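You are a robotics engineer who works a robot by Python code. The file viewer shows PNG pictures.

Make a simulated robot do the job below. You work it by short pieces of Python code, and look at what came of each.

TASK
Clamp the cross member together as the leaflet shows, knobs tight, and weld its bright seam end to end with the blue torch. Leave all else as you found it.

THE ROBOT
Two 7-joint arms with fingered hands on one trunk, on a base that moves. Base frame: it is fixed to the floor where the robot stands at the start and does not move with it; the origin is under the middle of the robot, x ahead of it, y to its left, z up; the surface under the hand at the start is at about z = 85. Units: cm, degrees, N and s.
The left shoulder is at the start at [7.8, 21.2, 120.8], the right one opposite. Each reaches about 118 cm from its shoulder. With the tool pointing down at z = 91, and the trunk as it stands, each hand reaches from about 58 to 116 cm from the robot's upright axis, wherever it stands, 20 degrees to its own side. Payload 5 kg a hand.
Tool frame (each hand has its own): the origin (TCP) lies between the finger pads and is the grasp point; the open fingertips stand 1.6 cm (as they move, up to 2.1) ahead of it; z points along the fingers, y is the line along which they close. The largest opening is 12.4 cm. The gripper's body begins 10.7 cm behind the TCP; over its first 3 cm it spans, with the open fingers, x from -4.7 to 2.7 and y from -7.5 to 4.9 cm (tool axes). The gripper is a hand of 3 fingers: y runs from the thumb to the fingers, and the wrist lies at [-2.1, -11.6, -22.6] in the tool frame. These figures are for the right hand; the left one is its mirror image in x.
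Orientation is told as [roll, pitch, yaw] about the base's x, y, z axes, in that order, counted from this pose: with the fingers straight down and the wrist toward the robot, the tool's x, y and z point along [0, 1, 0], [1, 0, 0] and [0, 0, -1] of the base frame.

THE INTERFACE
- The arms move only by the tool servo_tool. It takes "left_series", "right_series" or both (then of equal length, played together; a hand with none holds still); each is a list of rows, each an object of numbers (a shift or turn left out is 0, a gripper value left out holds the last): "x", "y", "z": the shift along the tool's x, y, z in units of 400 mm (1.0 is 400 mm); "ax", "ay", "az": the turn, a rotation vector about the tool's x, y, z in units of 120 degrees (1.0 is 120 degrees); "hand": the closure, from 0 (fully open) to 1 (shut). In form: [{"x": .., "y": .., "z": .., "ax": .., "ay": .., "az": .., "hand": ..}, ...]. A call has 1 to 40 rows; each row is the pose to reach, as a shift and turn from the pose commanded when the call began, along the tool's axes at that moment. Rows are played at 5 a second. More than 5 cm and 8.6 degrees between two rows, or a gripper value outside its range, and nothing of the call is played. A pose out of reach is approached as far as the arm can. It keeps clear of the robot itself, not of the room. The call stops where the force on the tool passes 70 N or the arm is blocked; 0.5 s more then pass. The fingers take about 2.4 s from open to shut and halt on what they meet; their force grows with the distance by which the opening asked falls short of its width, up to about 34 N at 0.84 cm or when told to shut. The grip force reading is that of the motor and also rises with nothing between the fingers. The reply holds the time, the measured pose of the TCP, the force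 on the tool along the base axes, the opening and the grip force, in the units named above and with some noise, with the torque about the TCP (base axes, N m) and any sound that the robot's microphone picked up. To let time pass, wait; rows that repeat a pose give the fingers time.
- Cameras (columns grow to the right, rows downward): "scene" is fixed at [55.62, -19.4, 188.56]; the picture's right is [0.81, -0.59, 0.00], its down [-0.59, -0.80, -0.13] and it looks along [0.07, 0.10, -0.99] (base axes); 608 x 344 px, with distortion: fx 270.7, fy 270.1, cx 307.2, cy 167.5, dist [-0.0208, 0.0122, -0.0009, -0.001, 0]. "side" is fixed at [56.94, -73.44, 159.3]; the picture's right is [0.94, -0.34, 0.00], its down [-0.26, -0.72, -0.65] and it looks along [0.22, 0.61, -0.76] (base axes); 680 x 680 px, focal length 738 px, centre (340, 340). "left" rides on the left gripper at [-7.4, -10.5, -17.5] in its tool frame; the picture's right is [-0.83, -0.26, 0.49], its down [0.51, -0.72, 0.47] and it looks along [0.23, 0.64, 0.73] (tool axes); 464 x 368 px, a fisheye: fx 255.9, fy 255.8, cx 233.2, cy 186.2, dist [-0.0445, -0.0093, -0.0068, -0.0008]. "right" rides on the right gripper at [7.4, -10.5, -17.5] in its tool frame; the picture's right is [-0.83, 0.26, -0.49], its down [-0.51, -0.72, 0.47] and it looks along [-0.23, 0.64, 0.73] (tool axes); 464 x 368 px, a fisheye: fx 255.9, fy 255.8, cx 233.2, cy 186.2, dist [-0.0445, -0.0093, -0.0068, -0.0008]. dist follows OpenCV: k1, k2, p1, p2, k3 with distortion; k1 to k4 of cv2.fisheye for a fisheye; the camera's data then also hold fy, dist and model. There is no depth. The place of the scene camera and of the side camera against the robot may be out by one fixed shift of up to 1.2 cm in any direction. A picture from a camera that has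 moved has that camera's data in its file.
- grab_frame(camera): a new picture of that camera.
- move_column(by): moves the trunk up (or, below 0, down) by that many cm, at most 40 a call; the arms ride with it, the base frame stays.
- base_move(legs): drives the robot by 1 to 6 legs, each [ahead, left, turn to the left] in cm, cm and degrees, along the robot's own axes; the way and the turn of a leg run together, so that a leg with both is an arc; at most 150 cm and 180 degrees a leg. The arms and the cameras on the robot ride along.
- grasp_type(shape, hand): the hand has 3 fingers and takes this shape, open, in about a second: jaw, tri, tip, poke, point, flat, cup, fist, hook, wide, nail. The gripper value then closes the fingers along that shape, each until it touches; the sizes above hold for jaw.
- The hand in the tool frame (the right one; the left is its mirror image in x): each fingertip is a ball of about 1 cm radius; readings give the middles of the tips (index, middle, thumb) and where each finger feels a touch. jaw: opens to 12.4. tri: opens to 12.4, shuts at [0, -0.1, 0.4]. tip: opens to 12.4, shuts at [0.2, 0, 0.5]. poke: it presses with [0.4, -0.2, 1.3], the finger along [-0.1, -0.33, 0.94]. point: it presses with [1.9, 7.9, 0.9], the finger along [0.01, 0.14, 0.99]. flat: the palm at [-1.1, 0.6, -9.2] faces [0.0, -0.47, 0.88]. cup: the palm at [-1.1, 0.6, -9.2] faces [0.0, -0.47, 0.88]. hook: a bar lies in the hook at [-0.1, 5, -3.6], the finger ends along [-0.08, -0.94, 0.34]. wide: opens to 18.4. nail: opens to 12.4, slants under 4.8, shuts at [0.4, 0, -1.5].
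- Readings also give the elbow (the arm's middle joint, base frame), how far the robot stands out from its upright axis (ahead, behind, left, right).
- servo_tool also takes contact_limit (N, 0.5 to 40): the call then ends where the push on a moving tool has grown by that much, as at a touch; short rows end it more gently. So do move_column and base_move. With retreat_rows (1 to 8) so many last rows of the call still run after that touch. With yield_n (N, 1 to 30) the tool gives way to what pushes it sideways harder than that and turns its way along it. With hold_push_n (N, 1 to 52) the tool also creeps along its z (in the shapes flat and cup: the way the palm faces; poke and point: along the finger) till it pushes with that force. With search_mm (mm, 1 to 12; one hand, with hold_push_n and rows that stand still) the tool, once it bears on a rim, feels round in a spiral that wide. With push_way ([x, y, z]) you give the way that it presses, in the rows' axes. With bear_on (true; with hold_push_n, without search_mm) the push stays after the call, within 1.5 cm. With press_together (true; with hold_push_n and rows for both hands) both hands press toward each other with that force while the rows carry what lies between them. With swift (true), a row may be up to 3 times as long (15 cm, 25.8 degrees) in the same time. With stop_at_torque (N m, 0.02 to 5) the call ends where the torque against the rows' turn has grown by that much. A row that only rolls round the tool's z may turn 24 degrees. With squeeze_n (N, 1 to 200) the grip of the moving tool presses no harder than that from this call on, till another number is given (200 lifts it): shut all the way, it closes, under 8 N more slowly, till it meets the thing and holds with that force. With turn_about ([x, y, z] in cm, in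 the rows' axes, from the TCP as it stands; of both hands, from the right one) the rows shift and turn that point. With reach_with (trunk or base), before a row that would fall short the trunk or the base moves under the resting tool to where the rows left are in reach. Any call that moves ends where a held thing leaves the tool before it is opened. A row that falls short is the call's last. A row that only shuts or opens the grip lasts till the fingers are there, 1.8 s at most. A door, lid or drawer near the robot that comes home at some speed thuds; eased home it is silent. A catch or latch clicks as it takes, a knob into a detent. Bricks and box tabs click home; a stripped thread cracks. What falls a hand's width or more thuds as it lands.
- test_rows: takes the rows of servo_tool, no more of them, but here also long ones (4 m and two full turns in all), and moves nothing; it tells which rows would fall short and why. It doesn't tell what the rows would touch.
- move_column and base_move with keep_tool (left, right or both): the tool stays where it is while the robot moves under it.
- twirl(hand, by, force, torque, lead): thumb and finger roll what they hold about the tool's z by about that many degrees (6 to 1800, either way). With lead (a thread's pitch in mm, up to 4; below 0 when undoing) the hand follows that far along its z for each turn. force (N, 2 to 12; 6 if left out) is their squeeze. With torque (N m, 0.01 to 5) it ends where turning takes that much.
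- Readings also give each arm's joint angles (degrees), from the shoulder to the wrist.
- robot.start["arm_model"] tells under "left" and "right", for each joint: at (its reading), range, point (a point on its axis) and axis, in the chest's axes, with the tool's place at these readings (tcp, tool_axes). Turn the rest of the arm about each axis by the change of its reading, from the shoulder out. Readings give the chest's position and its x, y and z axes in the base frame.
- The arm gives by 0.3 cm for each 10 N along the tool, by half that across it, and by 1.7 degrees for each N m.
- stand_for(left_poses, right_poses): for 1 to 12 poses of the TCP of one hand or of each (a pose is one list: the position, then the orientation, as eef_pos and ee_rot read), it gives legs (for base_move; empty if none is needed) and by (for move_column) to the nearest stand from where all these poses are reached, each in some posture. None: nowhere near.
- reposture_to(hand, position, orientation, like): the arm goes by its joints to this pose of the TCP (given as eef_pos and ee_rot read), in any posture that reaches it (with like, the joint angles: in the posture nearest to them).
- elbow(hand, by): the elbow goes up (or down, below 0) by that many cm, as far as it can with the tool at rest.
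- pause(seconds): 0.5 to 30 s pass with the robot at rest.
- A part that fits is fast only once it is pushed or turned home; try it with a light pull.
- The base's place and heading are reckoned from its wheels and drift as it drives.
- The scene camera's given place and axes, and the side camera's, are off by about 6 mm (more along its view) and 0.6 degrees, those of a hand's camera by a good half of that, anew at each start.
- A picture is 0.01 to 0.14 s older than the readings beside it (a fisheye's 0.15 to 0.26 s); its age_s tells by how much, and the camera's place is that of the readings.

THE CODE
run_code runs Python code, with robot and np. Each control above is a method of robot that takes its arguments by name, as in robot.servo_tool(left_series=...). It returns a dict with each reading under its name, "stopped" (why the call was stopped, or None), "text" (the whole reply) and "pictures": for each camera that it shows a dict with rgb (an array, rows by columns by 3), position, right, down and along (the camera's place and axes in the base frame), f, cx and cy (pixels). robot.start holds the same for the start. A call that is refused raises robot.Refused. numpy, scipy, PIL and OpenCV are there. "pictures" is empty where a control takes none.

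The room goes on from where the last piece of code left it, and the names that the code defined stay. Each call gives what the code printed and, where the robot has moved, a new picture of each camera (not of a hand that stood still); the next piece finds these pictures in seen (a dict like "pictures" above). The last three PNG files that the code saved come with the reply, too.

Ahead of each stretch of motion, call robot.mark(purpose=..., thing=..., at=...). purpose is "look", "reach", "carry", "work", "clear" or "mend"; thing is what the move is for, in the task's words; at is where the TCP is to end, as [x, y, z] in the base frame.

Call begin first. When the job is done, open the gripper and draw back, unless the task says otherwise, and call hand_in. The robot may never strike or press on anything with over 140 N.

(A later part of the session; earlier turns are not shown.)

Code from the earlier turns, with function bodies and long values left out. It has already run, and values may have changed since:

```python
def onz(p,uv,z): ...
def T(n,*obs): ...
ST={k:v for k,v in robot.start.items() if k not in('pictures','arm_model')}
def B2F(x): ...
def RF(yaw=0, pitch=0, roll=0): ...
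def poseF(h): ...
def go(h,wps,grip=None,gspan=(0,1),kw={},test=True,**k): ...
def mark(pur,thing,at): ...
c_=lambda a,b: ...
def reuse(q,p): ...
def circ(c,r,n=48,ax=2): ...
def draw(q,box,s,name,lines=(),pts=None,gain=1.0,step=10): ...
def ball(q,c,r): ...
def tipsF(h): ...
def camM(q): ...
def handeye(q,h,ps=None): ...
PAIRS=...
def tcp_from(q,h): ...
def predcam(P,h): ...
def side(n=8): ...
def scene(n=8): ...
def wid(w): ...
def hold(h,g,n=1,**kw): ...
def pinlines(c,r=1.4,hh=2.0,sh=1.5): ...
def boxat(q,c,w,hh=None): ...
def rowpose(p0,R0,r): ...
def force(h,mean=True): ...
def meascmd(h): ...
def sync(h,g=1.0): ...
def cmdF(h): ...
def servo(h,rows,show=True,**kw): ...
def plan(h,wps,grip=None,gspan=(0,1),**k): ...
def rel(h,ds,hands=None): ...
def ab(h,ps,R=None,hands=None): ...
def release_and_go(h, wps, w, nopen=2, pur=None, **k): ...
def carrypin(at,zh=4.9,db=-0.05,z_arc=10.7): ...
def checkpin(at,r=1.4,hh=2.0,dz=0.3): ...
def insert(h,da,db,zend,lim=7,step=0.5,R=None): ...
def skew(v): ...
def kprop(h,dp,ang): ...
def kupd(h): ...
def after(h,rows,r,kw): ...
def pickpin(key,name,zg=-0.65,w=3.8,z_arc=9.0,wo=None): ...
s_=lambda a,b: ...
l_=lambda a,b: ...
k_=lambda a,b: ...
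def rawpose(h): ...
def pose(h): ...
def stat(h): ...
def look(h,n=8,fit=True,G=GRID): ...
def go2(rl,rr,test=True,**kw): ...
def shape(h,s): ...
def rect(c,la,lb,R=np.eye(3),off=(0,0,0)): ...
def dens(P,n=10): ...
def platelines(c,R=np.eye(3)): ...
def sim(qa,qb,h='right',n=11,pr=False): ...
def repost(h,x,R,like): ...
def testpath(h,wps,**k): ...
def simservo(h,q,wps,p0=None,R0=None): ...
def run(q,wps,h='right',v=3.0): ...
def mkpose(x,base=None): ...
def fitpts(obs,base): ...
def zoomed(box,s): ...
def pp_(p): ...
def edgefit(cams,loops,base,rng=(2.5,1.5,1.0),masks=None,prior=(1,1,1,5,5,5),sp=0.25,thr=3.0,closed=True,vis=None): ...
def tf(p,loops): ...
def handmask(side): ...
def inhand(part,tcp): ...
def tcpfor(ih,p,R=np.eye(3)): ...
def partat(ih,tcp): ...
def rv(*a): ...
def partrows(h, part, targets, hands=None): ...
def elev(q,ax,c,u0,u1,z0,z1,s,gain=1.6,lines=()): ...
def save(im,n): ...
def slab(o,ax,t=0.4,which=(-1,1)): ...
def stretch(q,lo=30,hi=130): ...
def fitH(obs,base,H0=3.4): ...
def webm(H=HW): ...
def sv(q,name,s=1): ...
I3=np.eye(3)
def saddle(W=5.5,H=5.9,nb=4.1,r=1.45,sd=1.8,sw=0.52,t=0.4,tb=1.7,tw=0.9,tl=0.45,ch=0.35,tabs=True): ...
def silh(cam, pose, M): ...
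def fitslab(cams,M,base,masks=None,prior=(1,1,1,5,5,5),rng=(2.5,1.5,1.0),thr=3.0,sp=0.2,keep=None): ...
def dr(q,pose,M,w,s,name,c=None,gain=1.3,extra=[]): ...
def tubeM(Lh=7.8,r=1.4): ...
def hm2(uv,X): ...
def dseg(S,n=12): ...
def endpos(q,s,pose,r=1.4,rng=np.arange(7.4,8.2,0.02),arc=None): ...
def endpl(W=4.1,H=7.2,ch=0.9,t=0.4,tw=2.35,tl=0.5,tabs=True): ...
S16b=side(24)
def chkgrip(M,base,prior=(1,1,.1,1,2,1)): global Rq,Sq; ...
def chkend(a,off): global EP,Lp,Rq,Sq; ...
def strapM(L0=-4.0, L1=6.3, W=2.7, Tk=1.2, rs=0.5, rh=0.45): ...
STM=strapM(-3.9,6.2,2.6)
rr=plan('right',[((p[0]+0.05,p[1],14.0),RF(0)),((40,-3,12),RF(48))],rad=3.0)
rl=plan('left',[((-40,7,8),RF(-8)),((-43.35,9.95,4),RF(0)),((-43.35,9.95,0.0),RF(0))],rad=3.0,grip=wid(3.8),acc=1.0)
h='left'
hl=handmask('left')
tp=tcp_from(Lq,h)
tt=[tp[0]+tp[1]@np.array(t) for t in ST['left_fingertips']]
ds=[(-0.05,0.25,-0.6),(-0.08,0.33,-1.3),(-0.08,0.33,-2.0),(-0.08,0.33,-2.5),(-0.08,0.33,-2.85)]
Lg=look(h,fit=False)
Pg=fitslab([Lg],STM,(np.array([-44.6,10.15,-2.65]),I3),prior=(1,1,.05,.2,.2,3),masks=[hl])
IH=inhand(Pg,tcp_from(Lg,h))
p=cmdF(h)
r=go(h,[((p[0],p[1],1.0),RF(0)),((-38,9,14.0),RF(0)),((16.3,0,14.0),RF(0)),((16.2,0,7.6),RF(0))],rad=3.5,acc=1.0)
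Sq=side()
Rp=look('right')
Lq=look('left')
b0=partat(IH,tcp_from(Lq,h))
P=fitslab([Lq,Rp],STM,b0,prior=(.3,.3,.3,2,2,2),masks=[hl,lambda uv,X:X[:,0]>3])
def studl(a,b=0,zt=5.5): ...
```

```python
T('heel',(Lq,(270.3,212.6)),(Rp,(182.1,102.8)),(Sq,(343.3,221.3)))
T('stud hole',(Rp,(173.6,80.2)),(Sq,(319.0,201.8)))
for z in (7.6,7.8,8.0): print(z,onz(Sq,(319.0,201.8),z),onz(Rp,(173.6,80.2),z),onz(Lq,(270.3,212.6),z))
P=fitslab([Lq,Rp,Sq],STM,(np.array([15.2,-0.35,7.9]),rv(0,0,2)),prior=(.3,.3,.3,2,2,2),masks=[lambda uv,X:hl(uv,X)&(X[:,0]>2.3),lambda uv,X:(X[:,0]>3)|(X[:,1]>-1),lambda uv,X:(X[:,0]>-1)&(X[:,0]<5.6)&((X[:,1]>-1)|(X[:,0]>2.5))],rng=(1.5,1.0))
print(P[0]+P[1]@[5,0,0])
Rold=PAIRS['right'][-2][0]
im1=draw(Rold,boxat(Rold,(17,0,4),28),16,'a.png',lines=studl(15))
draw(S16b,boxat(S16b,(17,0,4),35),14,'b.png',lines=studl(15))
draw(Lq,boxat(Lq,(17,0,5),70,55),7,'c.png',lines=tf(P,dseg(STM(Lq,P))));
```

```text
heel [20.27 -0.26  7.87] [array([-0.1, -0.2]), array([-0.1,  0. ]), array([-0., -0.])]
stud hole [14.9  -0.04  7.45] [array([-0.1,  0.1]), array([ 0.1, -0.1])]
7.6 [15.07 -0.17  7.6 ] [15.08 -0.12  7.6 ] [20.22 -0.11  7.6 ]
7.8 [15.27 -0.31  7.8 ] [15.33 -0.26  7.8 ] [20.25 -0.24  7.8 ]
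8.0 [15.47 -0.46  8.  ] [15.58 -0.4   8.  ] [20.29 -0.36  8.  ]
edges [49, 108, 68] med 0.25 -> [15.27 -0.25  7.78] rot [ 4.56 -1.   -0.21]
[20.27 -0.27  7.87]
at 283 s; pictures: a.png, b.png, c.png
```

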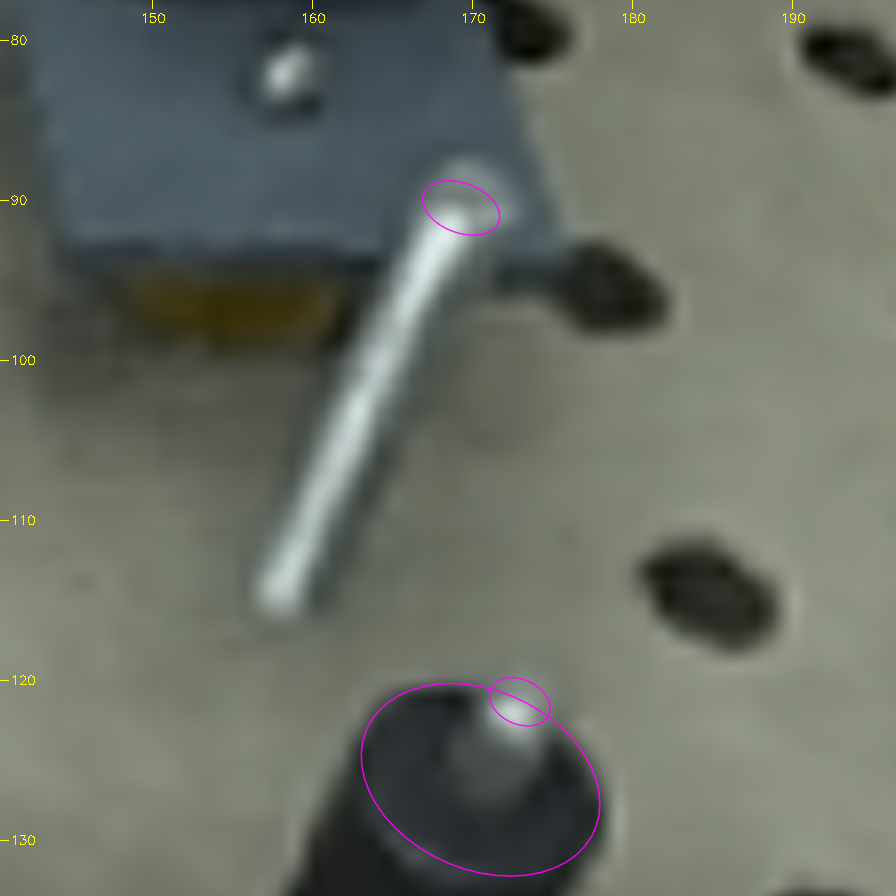

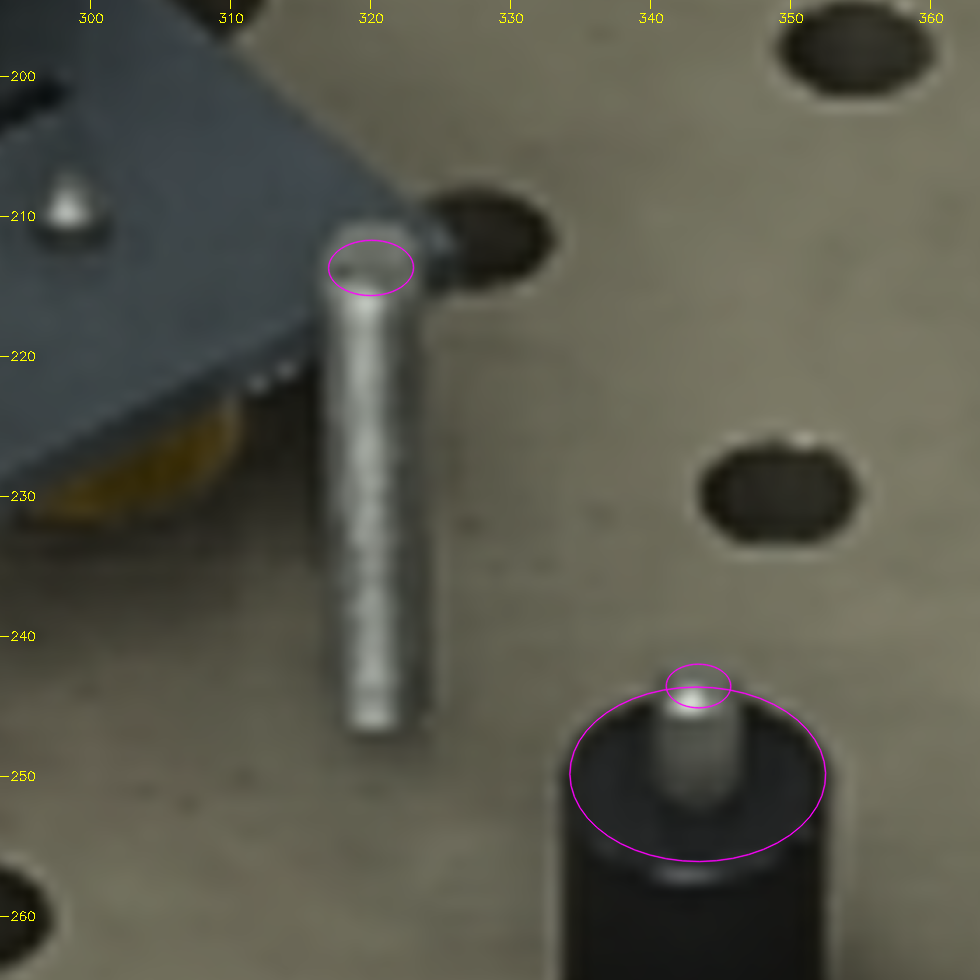

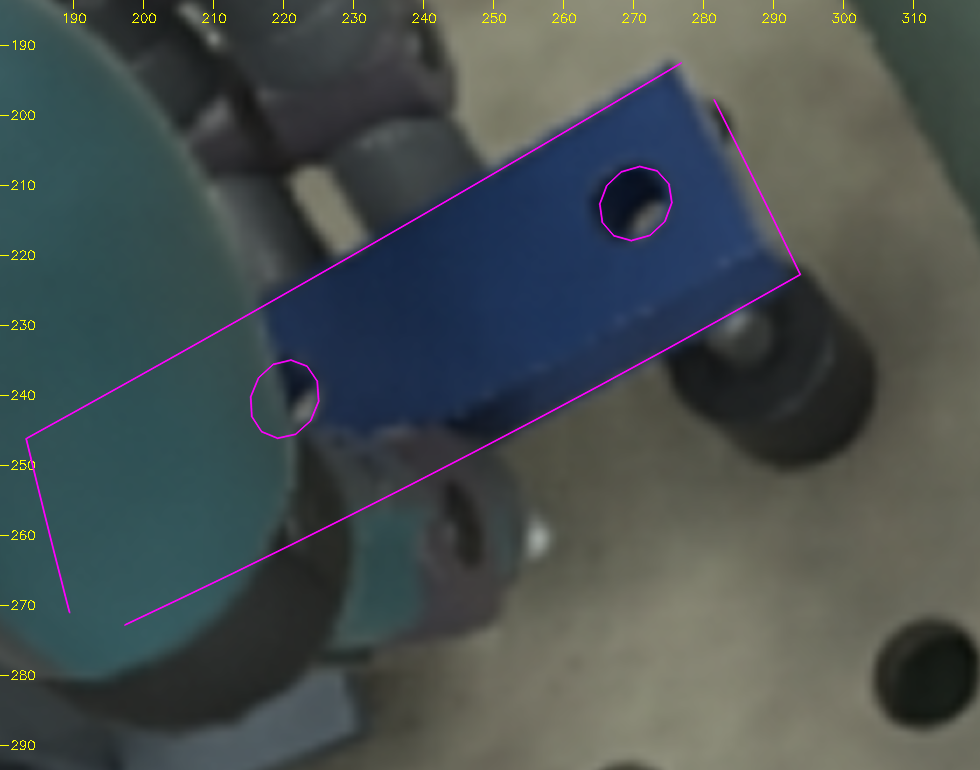

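```python
P=(np.array([15.25,-0.25,7.79]),rv(3.5,-1.0,-0.1))
zs=[7.5,7.15,6.8,6.4,5.9,5.4,5.0,4.6,4.2,3.9,3.65]
r=servo(h,partrows(h,P,[((15.0,0.01,z),I3) for z in zs]),contact_limit=6); print(r['stopped'],ST['left_touch'])
Sq=side(); Rp=look('right'); Lq=look('left')
IH=inhand(P,tcp_from(PAIRS['left'][-2][0],h)); b0=partat(IH,tcp_from(Lq,h)); print(pp_(b0))
draw(Lq,boxat(Lq,(17,0,4),70,55),7,'a.png',lines=tf(b0,dseg(STM(Lq,b0))))
draw(Rp,boxat(Rp,(17,0,4),45),11,'b.png',lines=tf(b0,dseg(STM(Rp,b0))))
draw(Sq,boxat(Sq,(15,0,4),45),11,'c.png',lines=tf(b0,dseg(STM(Sq,b0))));
```

```text
STOPPED: stopped in row 5 (left hand): the force on the tool changed by as much as was asked; the commanded pose now lies on the row's line, as far along as the tool got
  | left_touch: [[-1.3, 1.43, 0.47], [1.18, 1.36, 0.34], [-0.13, -1.35, 0.33]] | left joints allow a turn about the tool's z of: [220.0, -110.0] | stopped in row 5 (left hand): the force on the tool changed by as much as was asked; the commanded pose now lies on the row's line, as far along as the tool got
left t=284.6 F[16.05  0.17  6.53] rpy[1.1 3.6 0.1] force(F)[0.91 0.55 0.4 ] tq[0.05 0.02 0.01] w=2.48 g=22.2 q=[126, 22, -99, 94, 62, -85, 92] elbF[-30. -14.  35.]
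stopped in row 5 (left hand): the force on the tool changed by as much as was asked; the commanded pose now lies on the row's line, as far along as the tool got [[-1.3, 1.43, 0.47], [1.18, 1.36, 0.34], [-0.13, -1.35, 0.33]]
n 21 rms 0.07 x [-0.05  0.08 -0.04  0.07 -0.16  0.12]
vision TCP [39.98 -3.06 12.18] minus reading [-0.03  0.1  -0.04] rot [ 0.07 -0.16  0.12]
n 13 rms 0.08 x [-0.07 -0.1  -0.08  0.15  0.07 -0.06]
vision TCP [15.97  0.13  6.48] minus reading [-0.08 -0.05 -0.05] rot [ 0.15  0.07 -0.06]
[14.91  0.07  6.96] rot [ 0.26  0.3  -0.2 ]
at 285 s; pictures: scene, left, side, a.png, b.png, c.png
```

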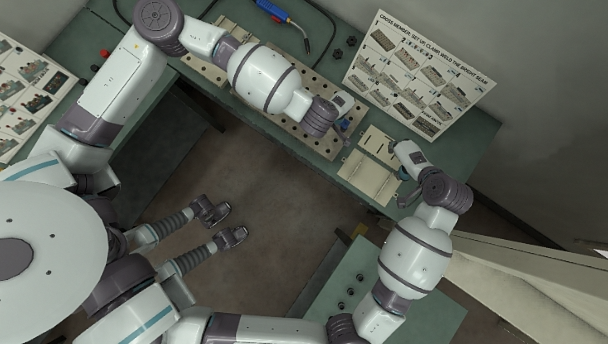

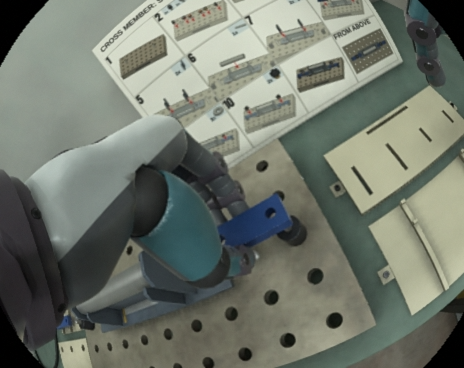

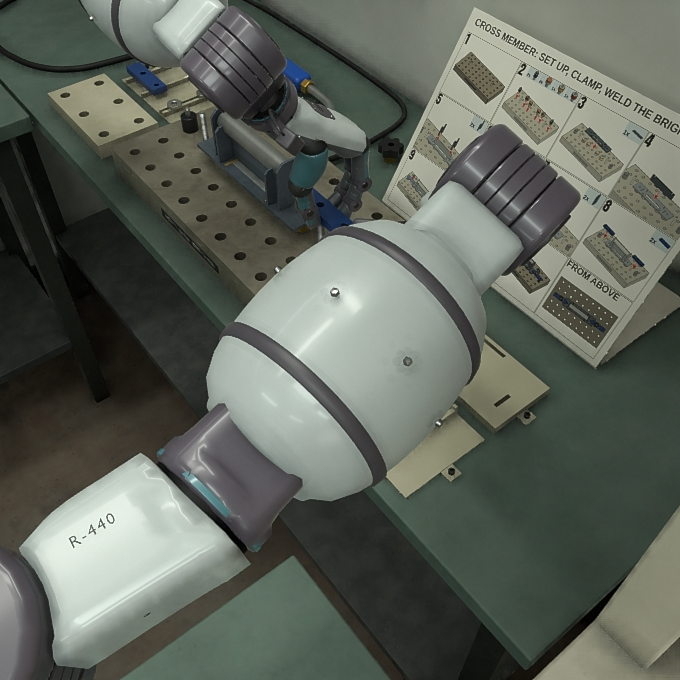

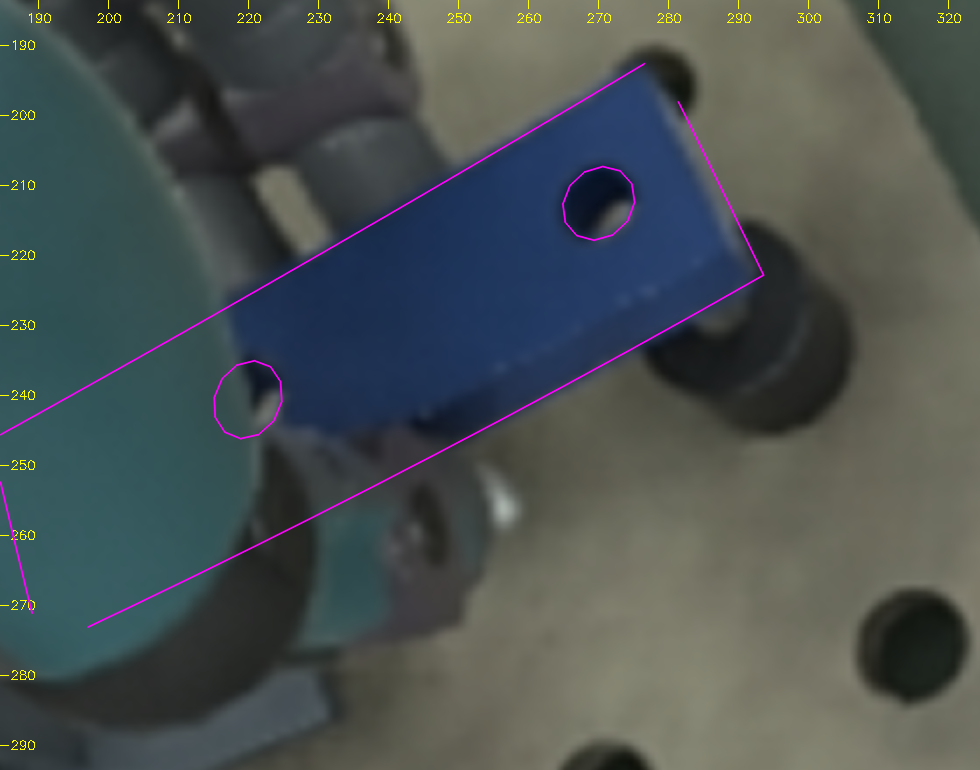

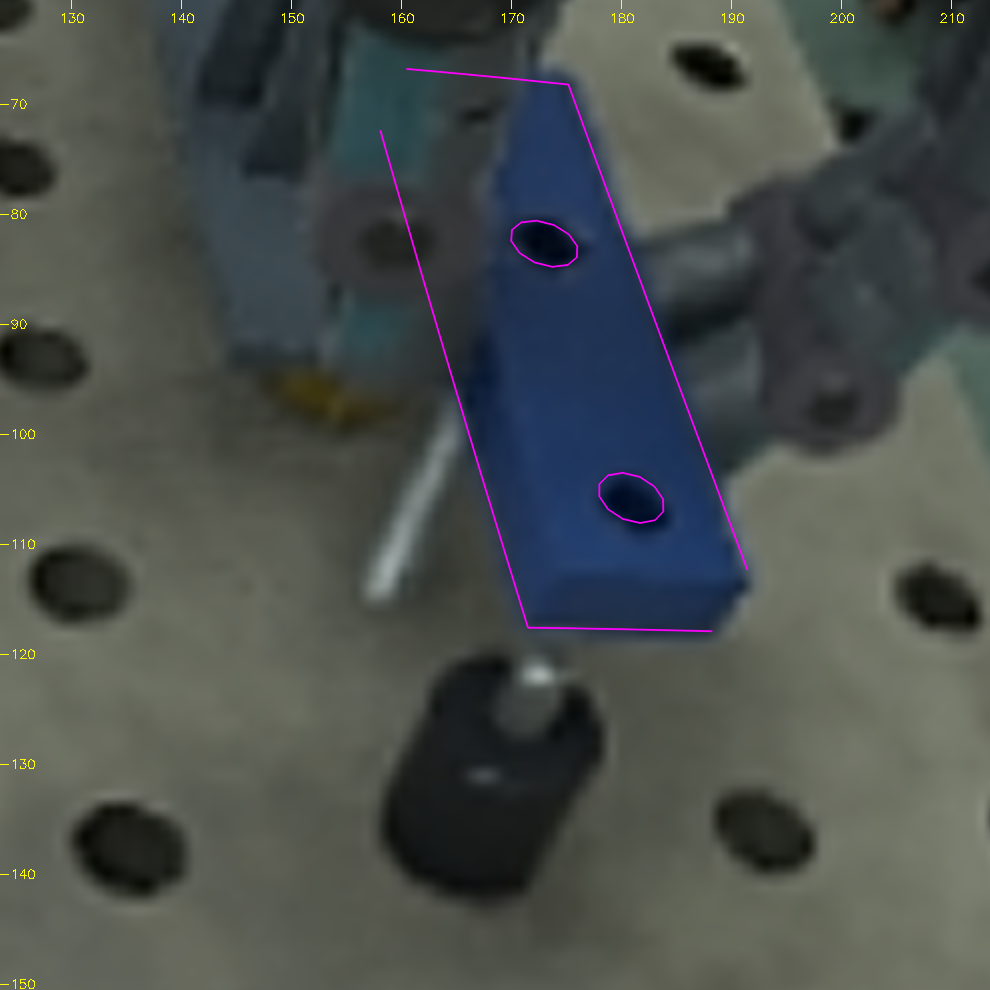

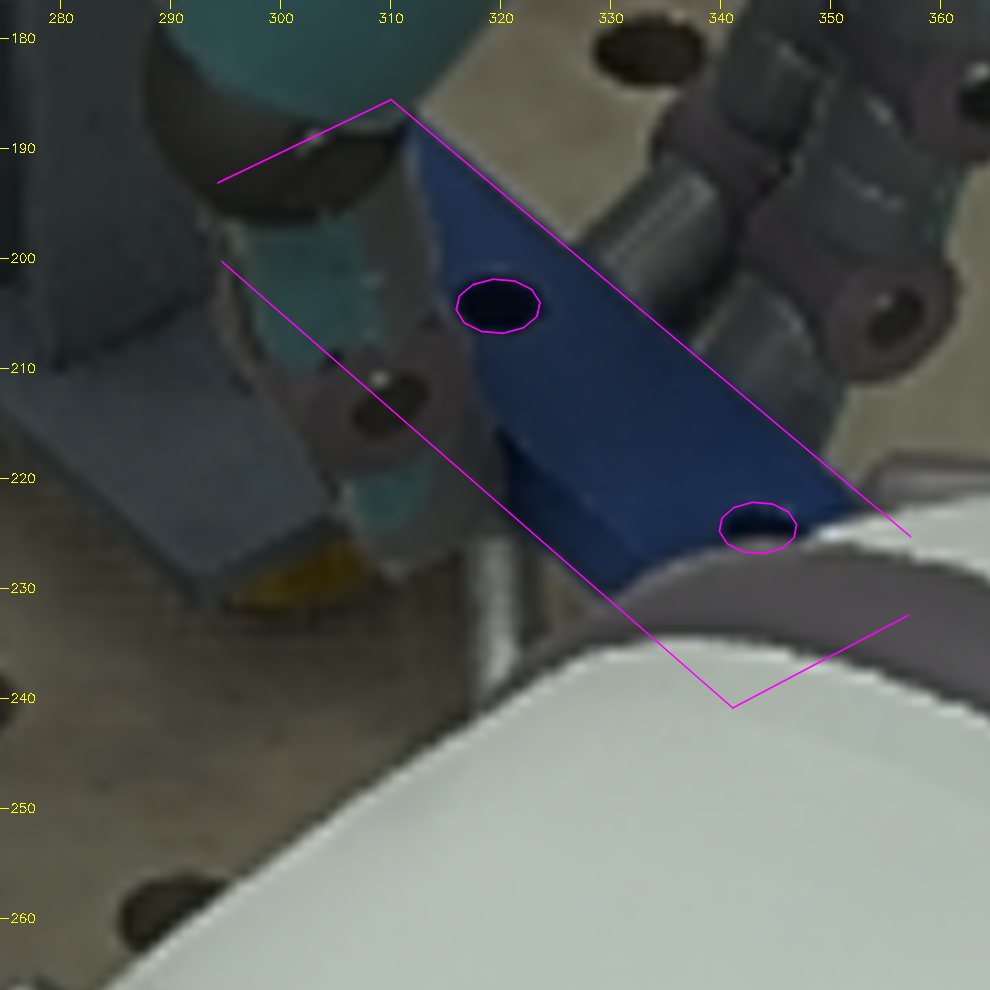

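```python
P=(np.array([14.93,0.11,6.93]),I3)
tg=[((14.97,0.05,7.12),I3),((15.0,0.0,7.08),I3)]+[((15.0,0.0,z),I3) for z in [6.8,6.5,6.1,5.6,5.1,4.7,4.3,3.95,3.65]]
r=servo(h,partrows(h,P,tg),contact_limit=7); print(r['stopped'],ST['left_touch'])
def chkstrap(a):
    global Sq,Rp,Lq,b0
    Sq=side(); Rp=look('right'); Lq=look('left')
    b0=partat(IH,tcp_from(Lq,h)); print(pp_(b0),b0[0]+b0[1]@[5,0,0])
    draw(Lq,boxat(Lq,(a,0,4),70,55),7,'a.png',lines=tf(b0,dseg(STM(Lq,b0))))
    draw(Rp,boxat(Rp,(a,0,4),45),11,'b.png',lines=tf(b0,dseg(STM(Rp,b0))))
    draw(Sq,boxat(Sq,(a,0,4),45),11,'c.png',lines=tf(b0,dseg(STM(Sq,b0))))
chkstrap(16)
```

```text
| left_touch: [[-1.35, 1.44, 0.41], [1.21, 1.42, 0.49], [-0.15, -1.39, 0.32]] | left joints allow a turn about the tool's z of: [220.0, -110.0]
left t=287.0 F[16.09 -0.07  3.48] rpy[1.1 3.5 0.1] force(F)[2.18 0.24 2.4 ] tq[ 0.05 -0.02  0.  ] w=2.47 g=21.9 q=[123, 22, -99, 94, 59, -84, 94] elbF[-29. -14.  33.]
None [[-1.35, 1.44, 0.41], [1.21, 1.42, 0.49], [-0.15, -1.39, 0.32]]
n 23 rms 0.08 x [-0.08  0.12 -0.02  0.06 -0.16  0.13]
vision TCP [39.99 -3.06 12.22] minus reading [-0.06  0.13 -0.01] rot [ 0.06 -0.16  0.13]
n 14 rms 0.09 x [-0.05  0.06  0.08 -0.05 -0.05 -0.05]
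vision TCP [16.07 -0.03  3.54] minus reading [-0.03  0.05  0.06] rot [-0.05 -0.05 -0.05]
[15.01 -0.08  4.02] rot [ 0.15  0.18 -0.19] [20.01 -0.1   4.01]
at 287 s; pictures: scene, left, side, a.png, b.png, c.png
```

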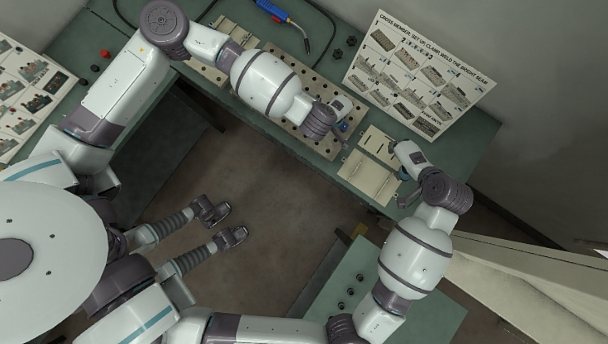

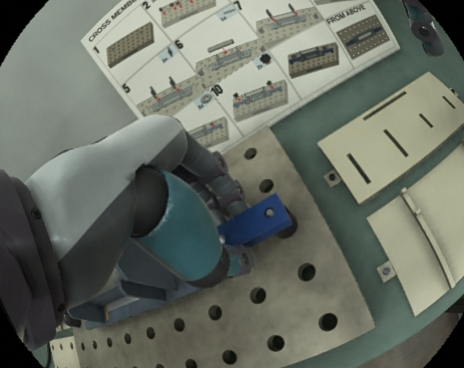

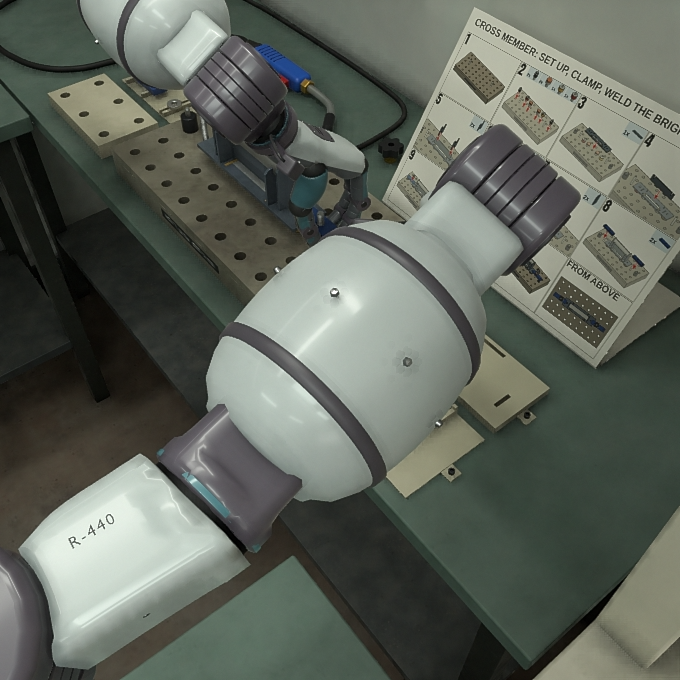

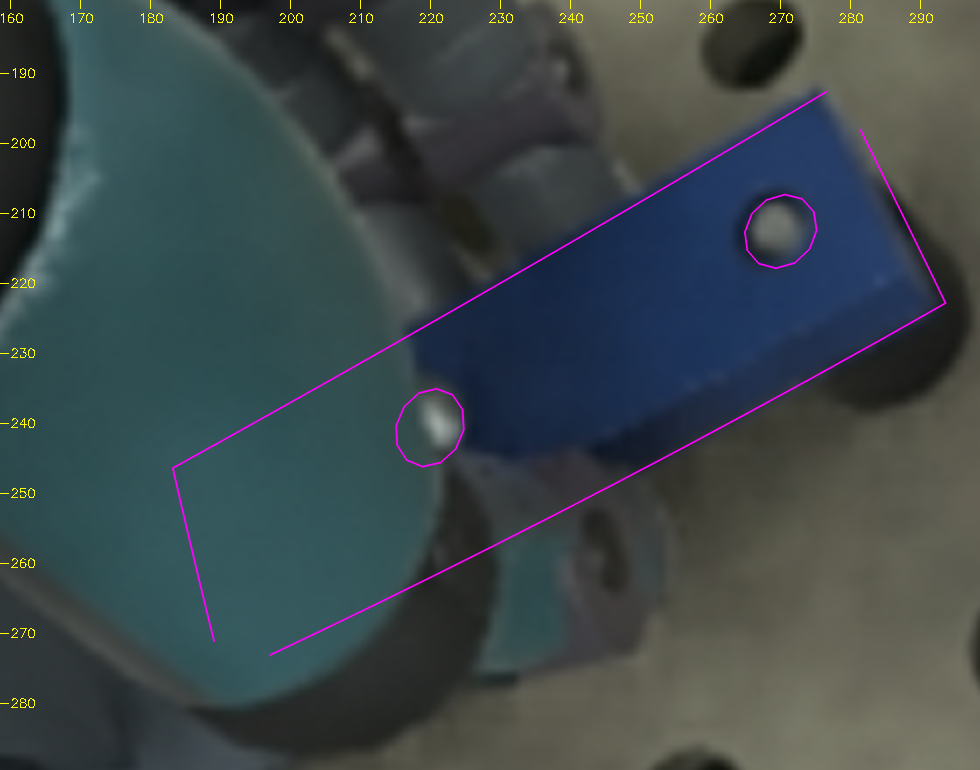

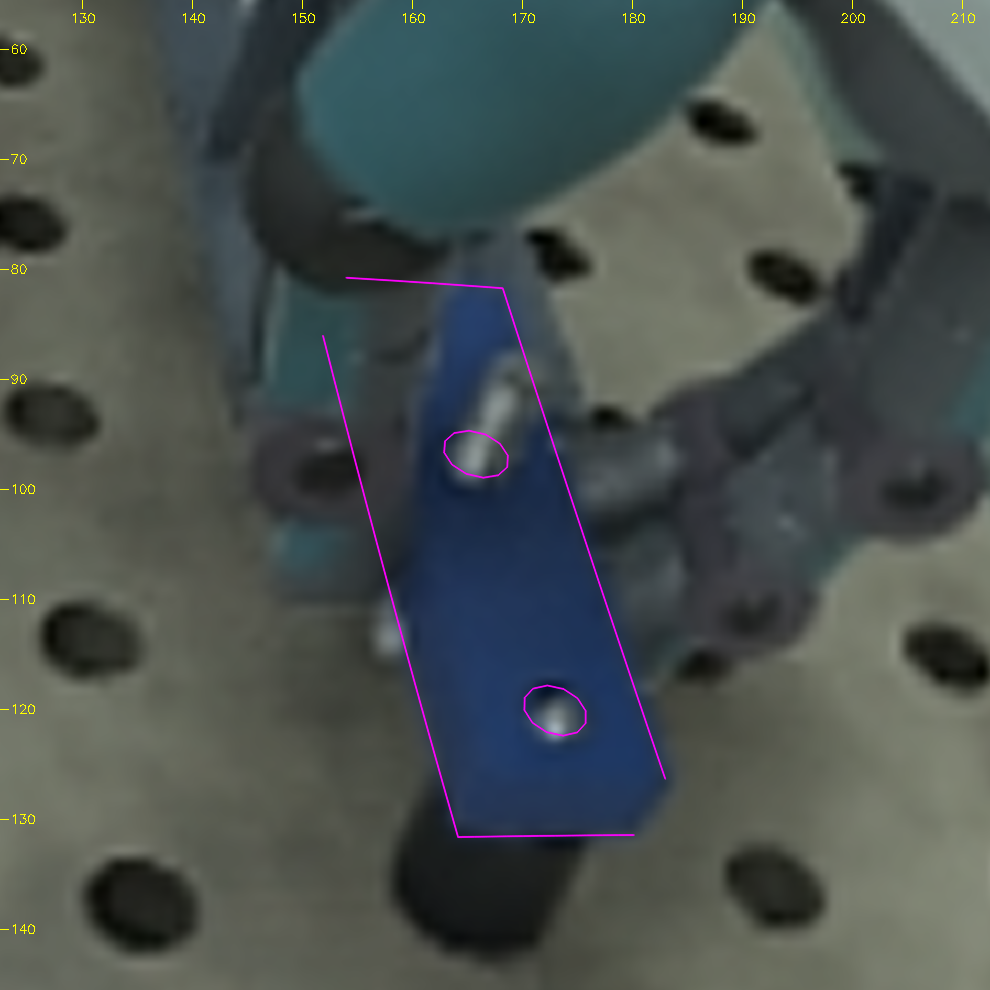

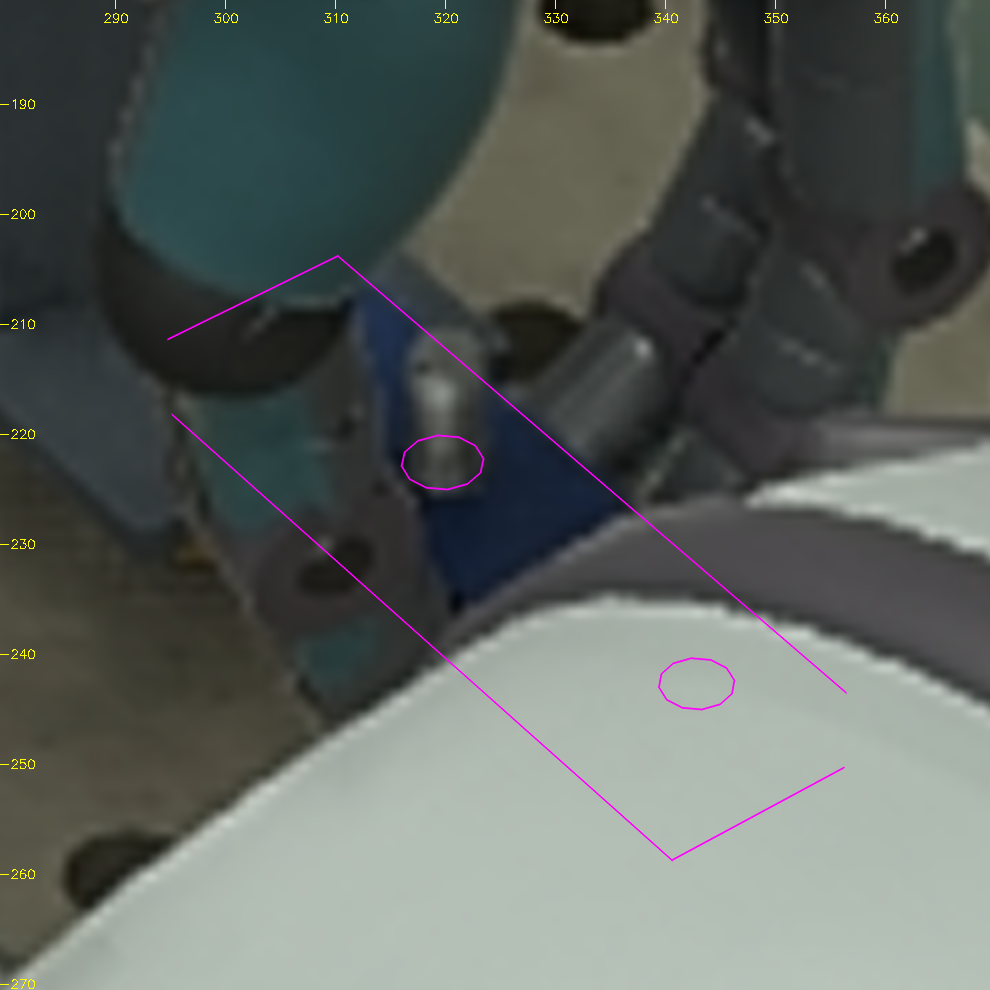

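```python
Sfree=PAIRS['left'][-5][0] if False else None
for i in range(-8,0): print(i,tcp_from(PAIRS['left'][i][0],'left')[0])
Lh=[q for q,_ in PAIRS['left'][-8:] if tcp_from(q,'left')[0][0]<-40][-1]
draw(Sq,(40,55,230,175),6,'a.png',gain=1.2)
draw(Lh,(180,150,464,368),4,'b.png',gain=1.1)
Cq=scene(8); draw(Cq,(165,5,275,100),10,'c.png');
```

```text
-8 [-29.05  -3.    10.04]
-7 [-29.04  -2.98   9.99]
-6 [-29.05  -2.99   9.99]
-5 [-29.05  -2.99  10.  ]
-4 [-43.4    9.82   0.09]
-3 [16.32 -0.16  7.34]
-2 [15.97  0.13  6.48]
-1 [16.07 -0.03  3.54]
at 287 s; pictures: a.png, b.png, c.png
```

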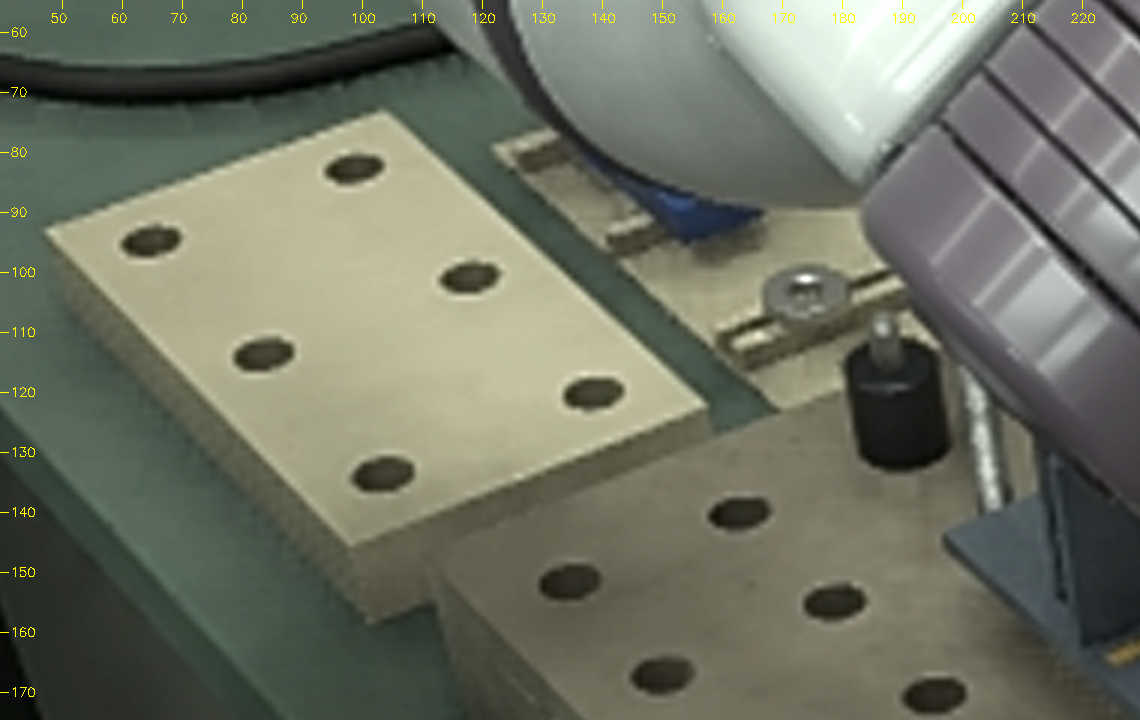

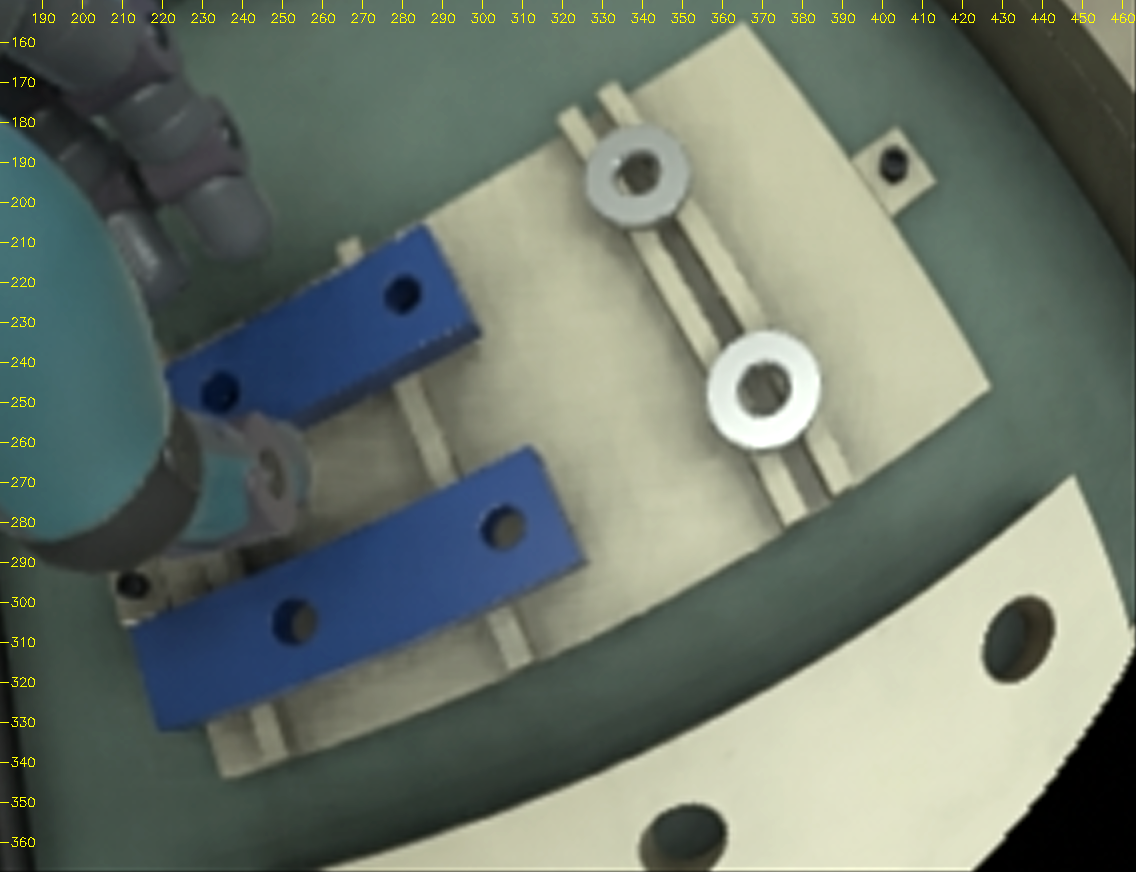

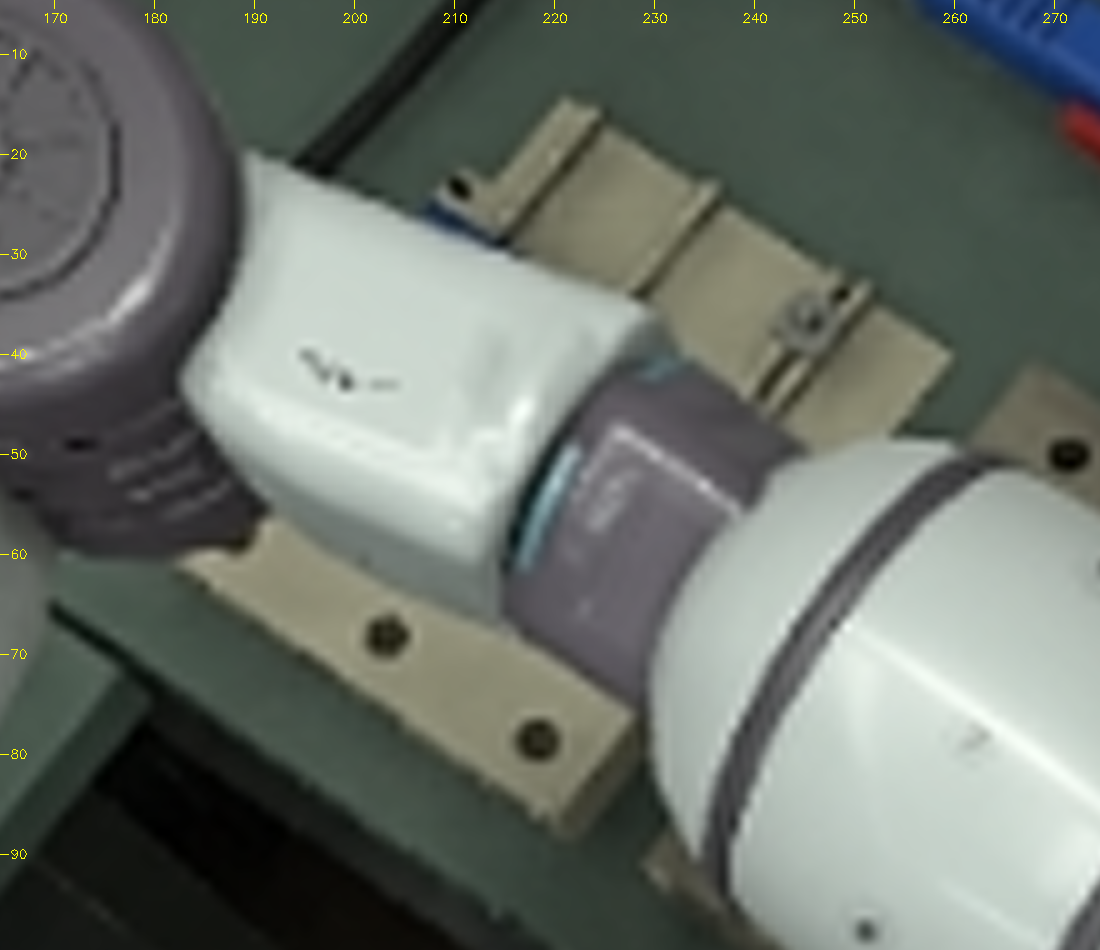

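```python
T('block corner',(Sq,(157.3,122.3)),(Lh,(448,268.5)))
T('washer front',(Sq,(174,103.2)),(Lh,(370.3,246.8)))
for z in (-3.3,-3.45): print(onz(Lh,(370.3,246.8),z),onz(Lh,(338.9,193.3),z))
print(onz(Lh,(356.2,246.8),-3.4),onz(Lh,(384.5,246.8),-3.4),onz(Lh,(363.5,246.8),-3.4),onz(Lh,(377.2,246.8),-3.4))
print('rails',onz(Lh,(378,279),-3.8),onz(Lh,(390,272),-3.8),onz(Lh,(375.5,280.5),-3.8),onz(Lh,(392.5,270.8),-3.8))
P2=fitslab([Lh],STM,(np.array([-44.6,4.05,-2.64]),I3),prior=(1,1,.02,.2,.2,3),masks=[hl])
```

```text
block corner [-28.54  -1.81  -2.45] [array([-0.3,  0.1]), array([-0.1, -0.6])]
washer front [-33.5    4.09  -3.5 ] [array([-0.1,  0. ]), array([-0. , -0.1])]
[-33.52   4.04  -3.3 ] [-33.5   10.02  -3.3 ]
[-33.51   4.07  -3.45] [-33.48  10.09  -3.45]
[-34.58   4.74  -3.4 ] [-32.43   3.35  -3.4 ] [-34.03   4.39  -3.4 ] [-32.99   3.72  -3.4 ]
rails [-34.15   1.28  -3.8 ] [-32.97   1.22  -3.8 ] [-34.4    1.28  -3.8 ] [-32.73   1.18  -3.8 ]
edges [86] med 0.1 -> [-44.68   4.17  -2.63] rot [-0.05 -0.05 -0.24]
at 287 s; pictures: none, as the robot has not moved
```

```python
mark('clear','strap',(16,0,14))
hold(h,wid(3.9),2)
p=cmdF(h); mark('reach','strap',(-43.45,4.15,-2.8))
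r=go(h,[((p[0],p[1],14.0),RF(0,1,0)),((-36,3.5,14.0),RF(0)),((-43.4,4.15,5),RF(0)),((-43.4,4.15,-0.5),RF(0))],rad=3.5,acc=1.1)
Sq=side(); Rp=look('right'); Lq=look('left',fit=False)
tp=tcp_from(Lq,h); tt=[tp[0]+tp[1]@np.array(t) for t in ST['left_fingertips']]; print(np.array(tt))
P2=fitslab([Lq],STM,(np.array([-44.6,4.15,-2.64]),I3),prior=(1,1,.02,.2,.2,3),masks=[hl])
draw(Lq,boxat(Lq,(-42,4,-2.6),80,60),6,'a.png',lines=tf(P2,dseg(STM(Lq,P2)))+[ball(Lq,t,1) for t in tt])
Pr=(np.array([15,0,3.85]),I3)
Pr=fitslab([Rp],STM,Pr,prior=(.05,.05,.5,2,2,.5))
draw(Rp,boxat(Rp,(15,0,4),45),11,'b.png',lines=tf(Pr,dseg(STM(Rp,Pr))));
```

```text
| left_mean force: [-0.01, -0.35, -0.18] | right_mean force: [0.06, -0.06, -0.05] | left joints allow a turn about the tool's z of: [220.0, -110.0]
left t=289.2 F[16.12  0.01  3.56] rpy[1.1 3.5 0.1] force(F)[ 0.33 -0.12 -0.18] tq[-0.01  0.   -0.02] w=3.93 g=0.0 q=[123, 22, -99, 94, 59, -84, 93] elbF[-29. -14.  33.]
  | left joints allow a turn about the tool's z of: [200.0, -130.0]
left t=294.3 F[-43.5    4.28  -0.88] rpy[ 0.1  0.3 -0.1] force(F)[-0.63 -0.64 -0.6 ] tq[0.02 0.03 0.01] w=3.94 g=0.0 q=[118, 87, -99, 111, 56, -55, 55] elbF[-73. -41.  30.]
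cmd-meas gap [-0.1   0.13 -0.38]
n 25 rms 0.07 x [-0.05  0.05  0.02  0.08 -0.21  0.1 ]
vision TCP [40.01 -3.09 12.26] minus reading [-0.01  0.07  0.03] rot [ 0.08 -0.21  0.1 ]
[[-42.28   7.19  -1.41]
 [-44.67   7.18  -1.43]
 [-43.51   1.26  -1.17]]
edges [78] med 0.11 -> [-44.54   3.65  -2.15] rot [0.02 0.06 0.01]
edges [125] med 0.13 -> [15.45 -0.44  4.46] rot [ 1.39 -0.69 -0.27]
at 294 s; pictures: scene, left, side, a.png, b.png
```

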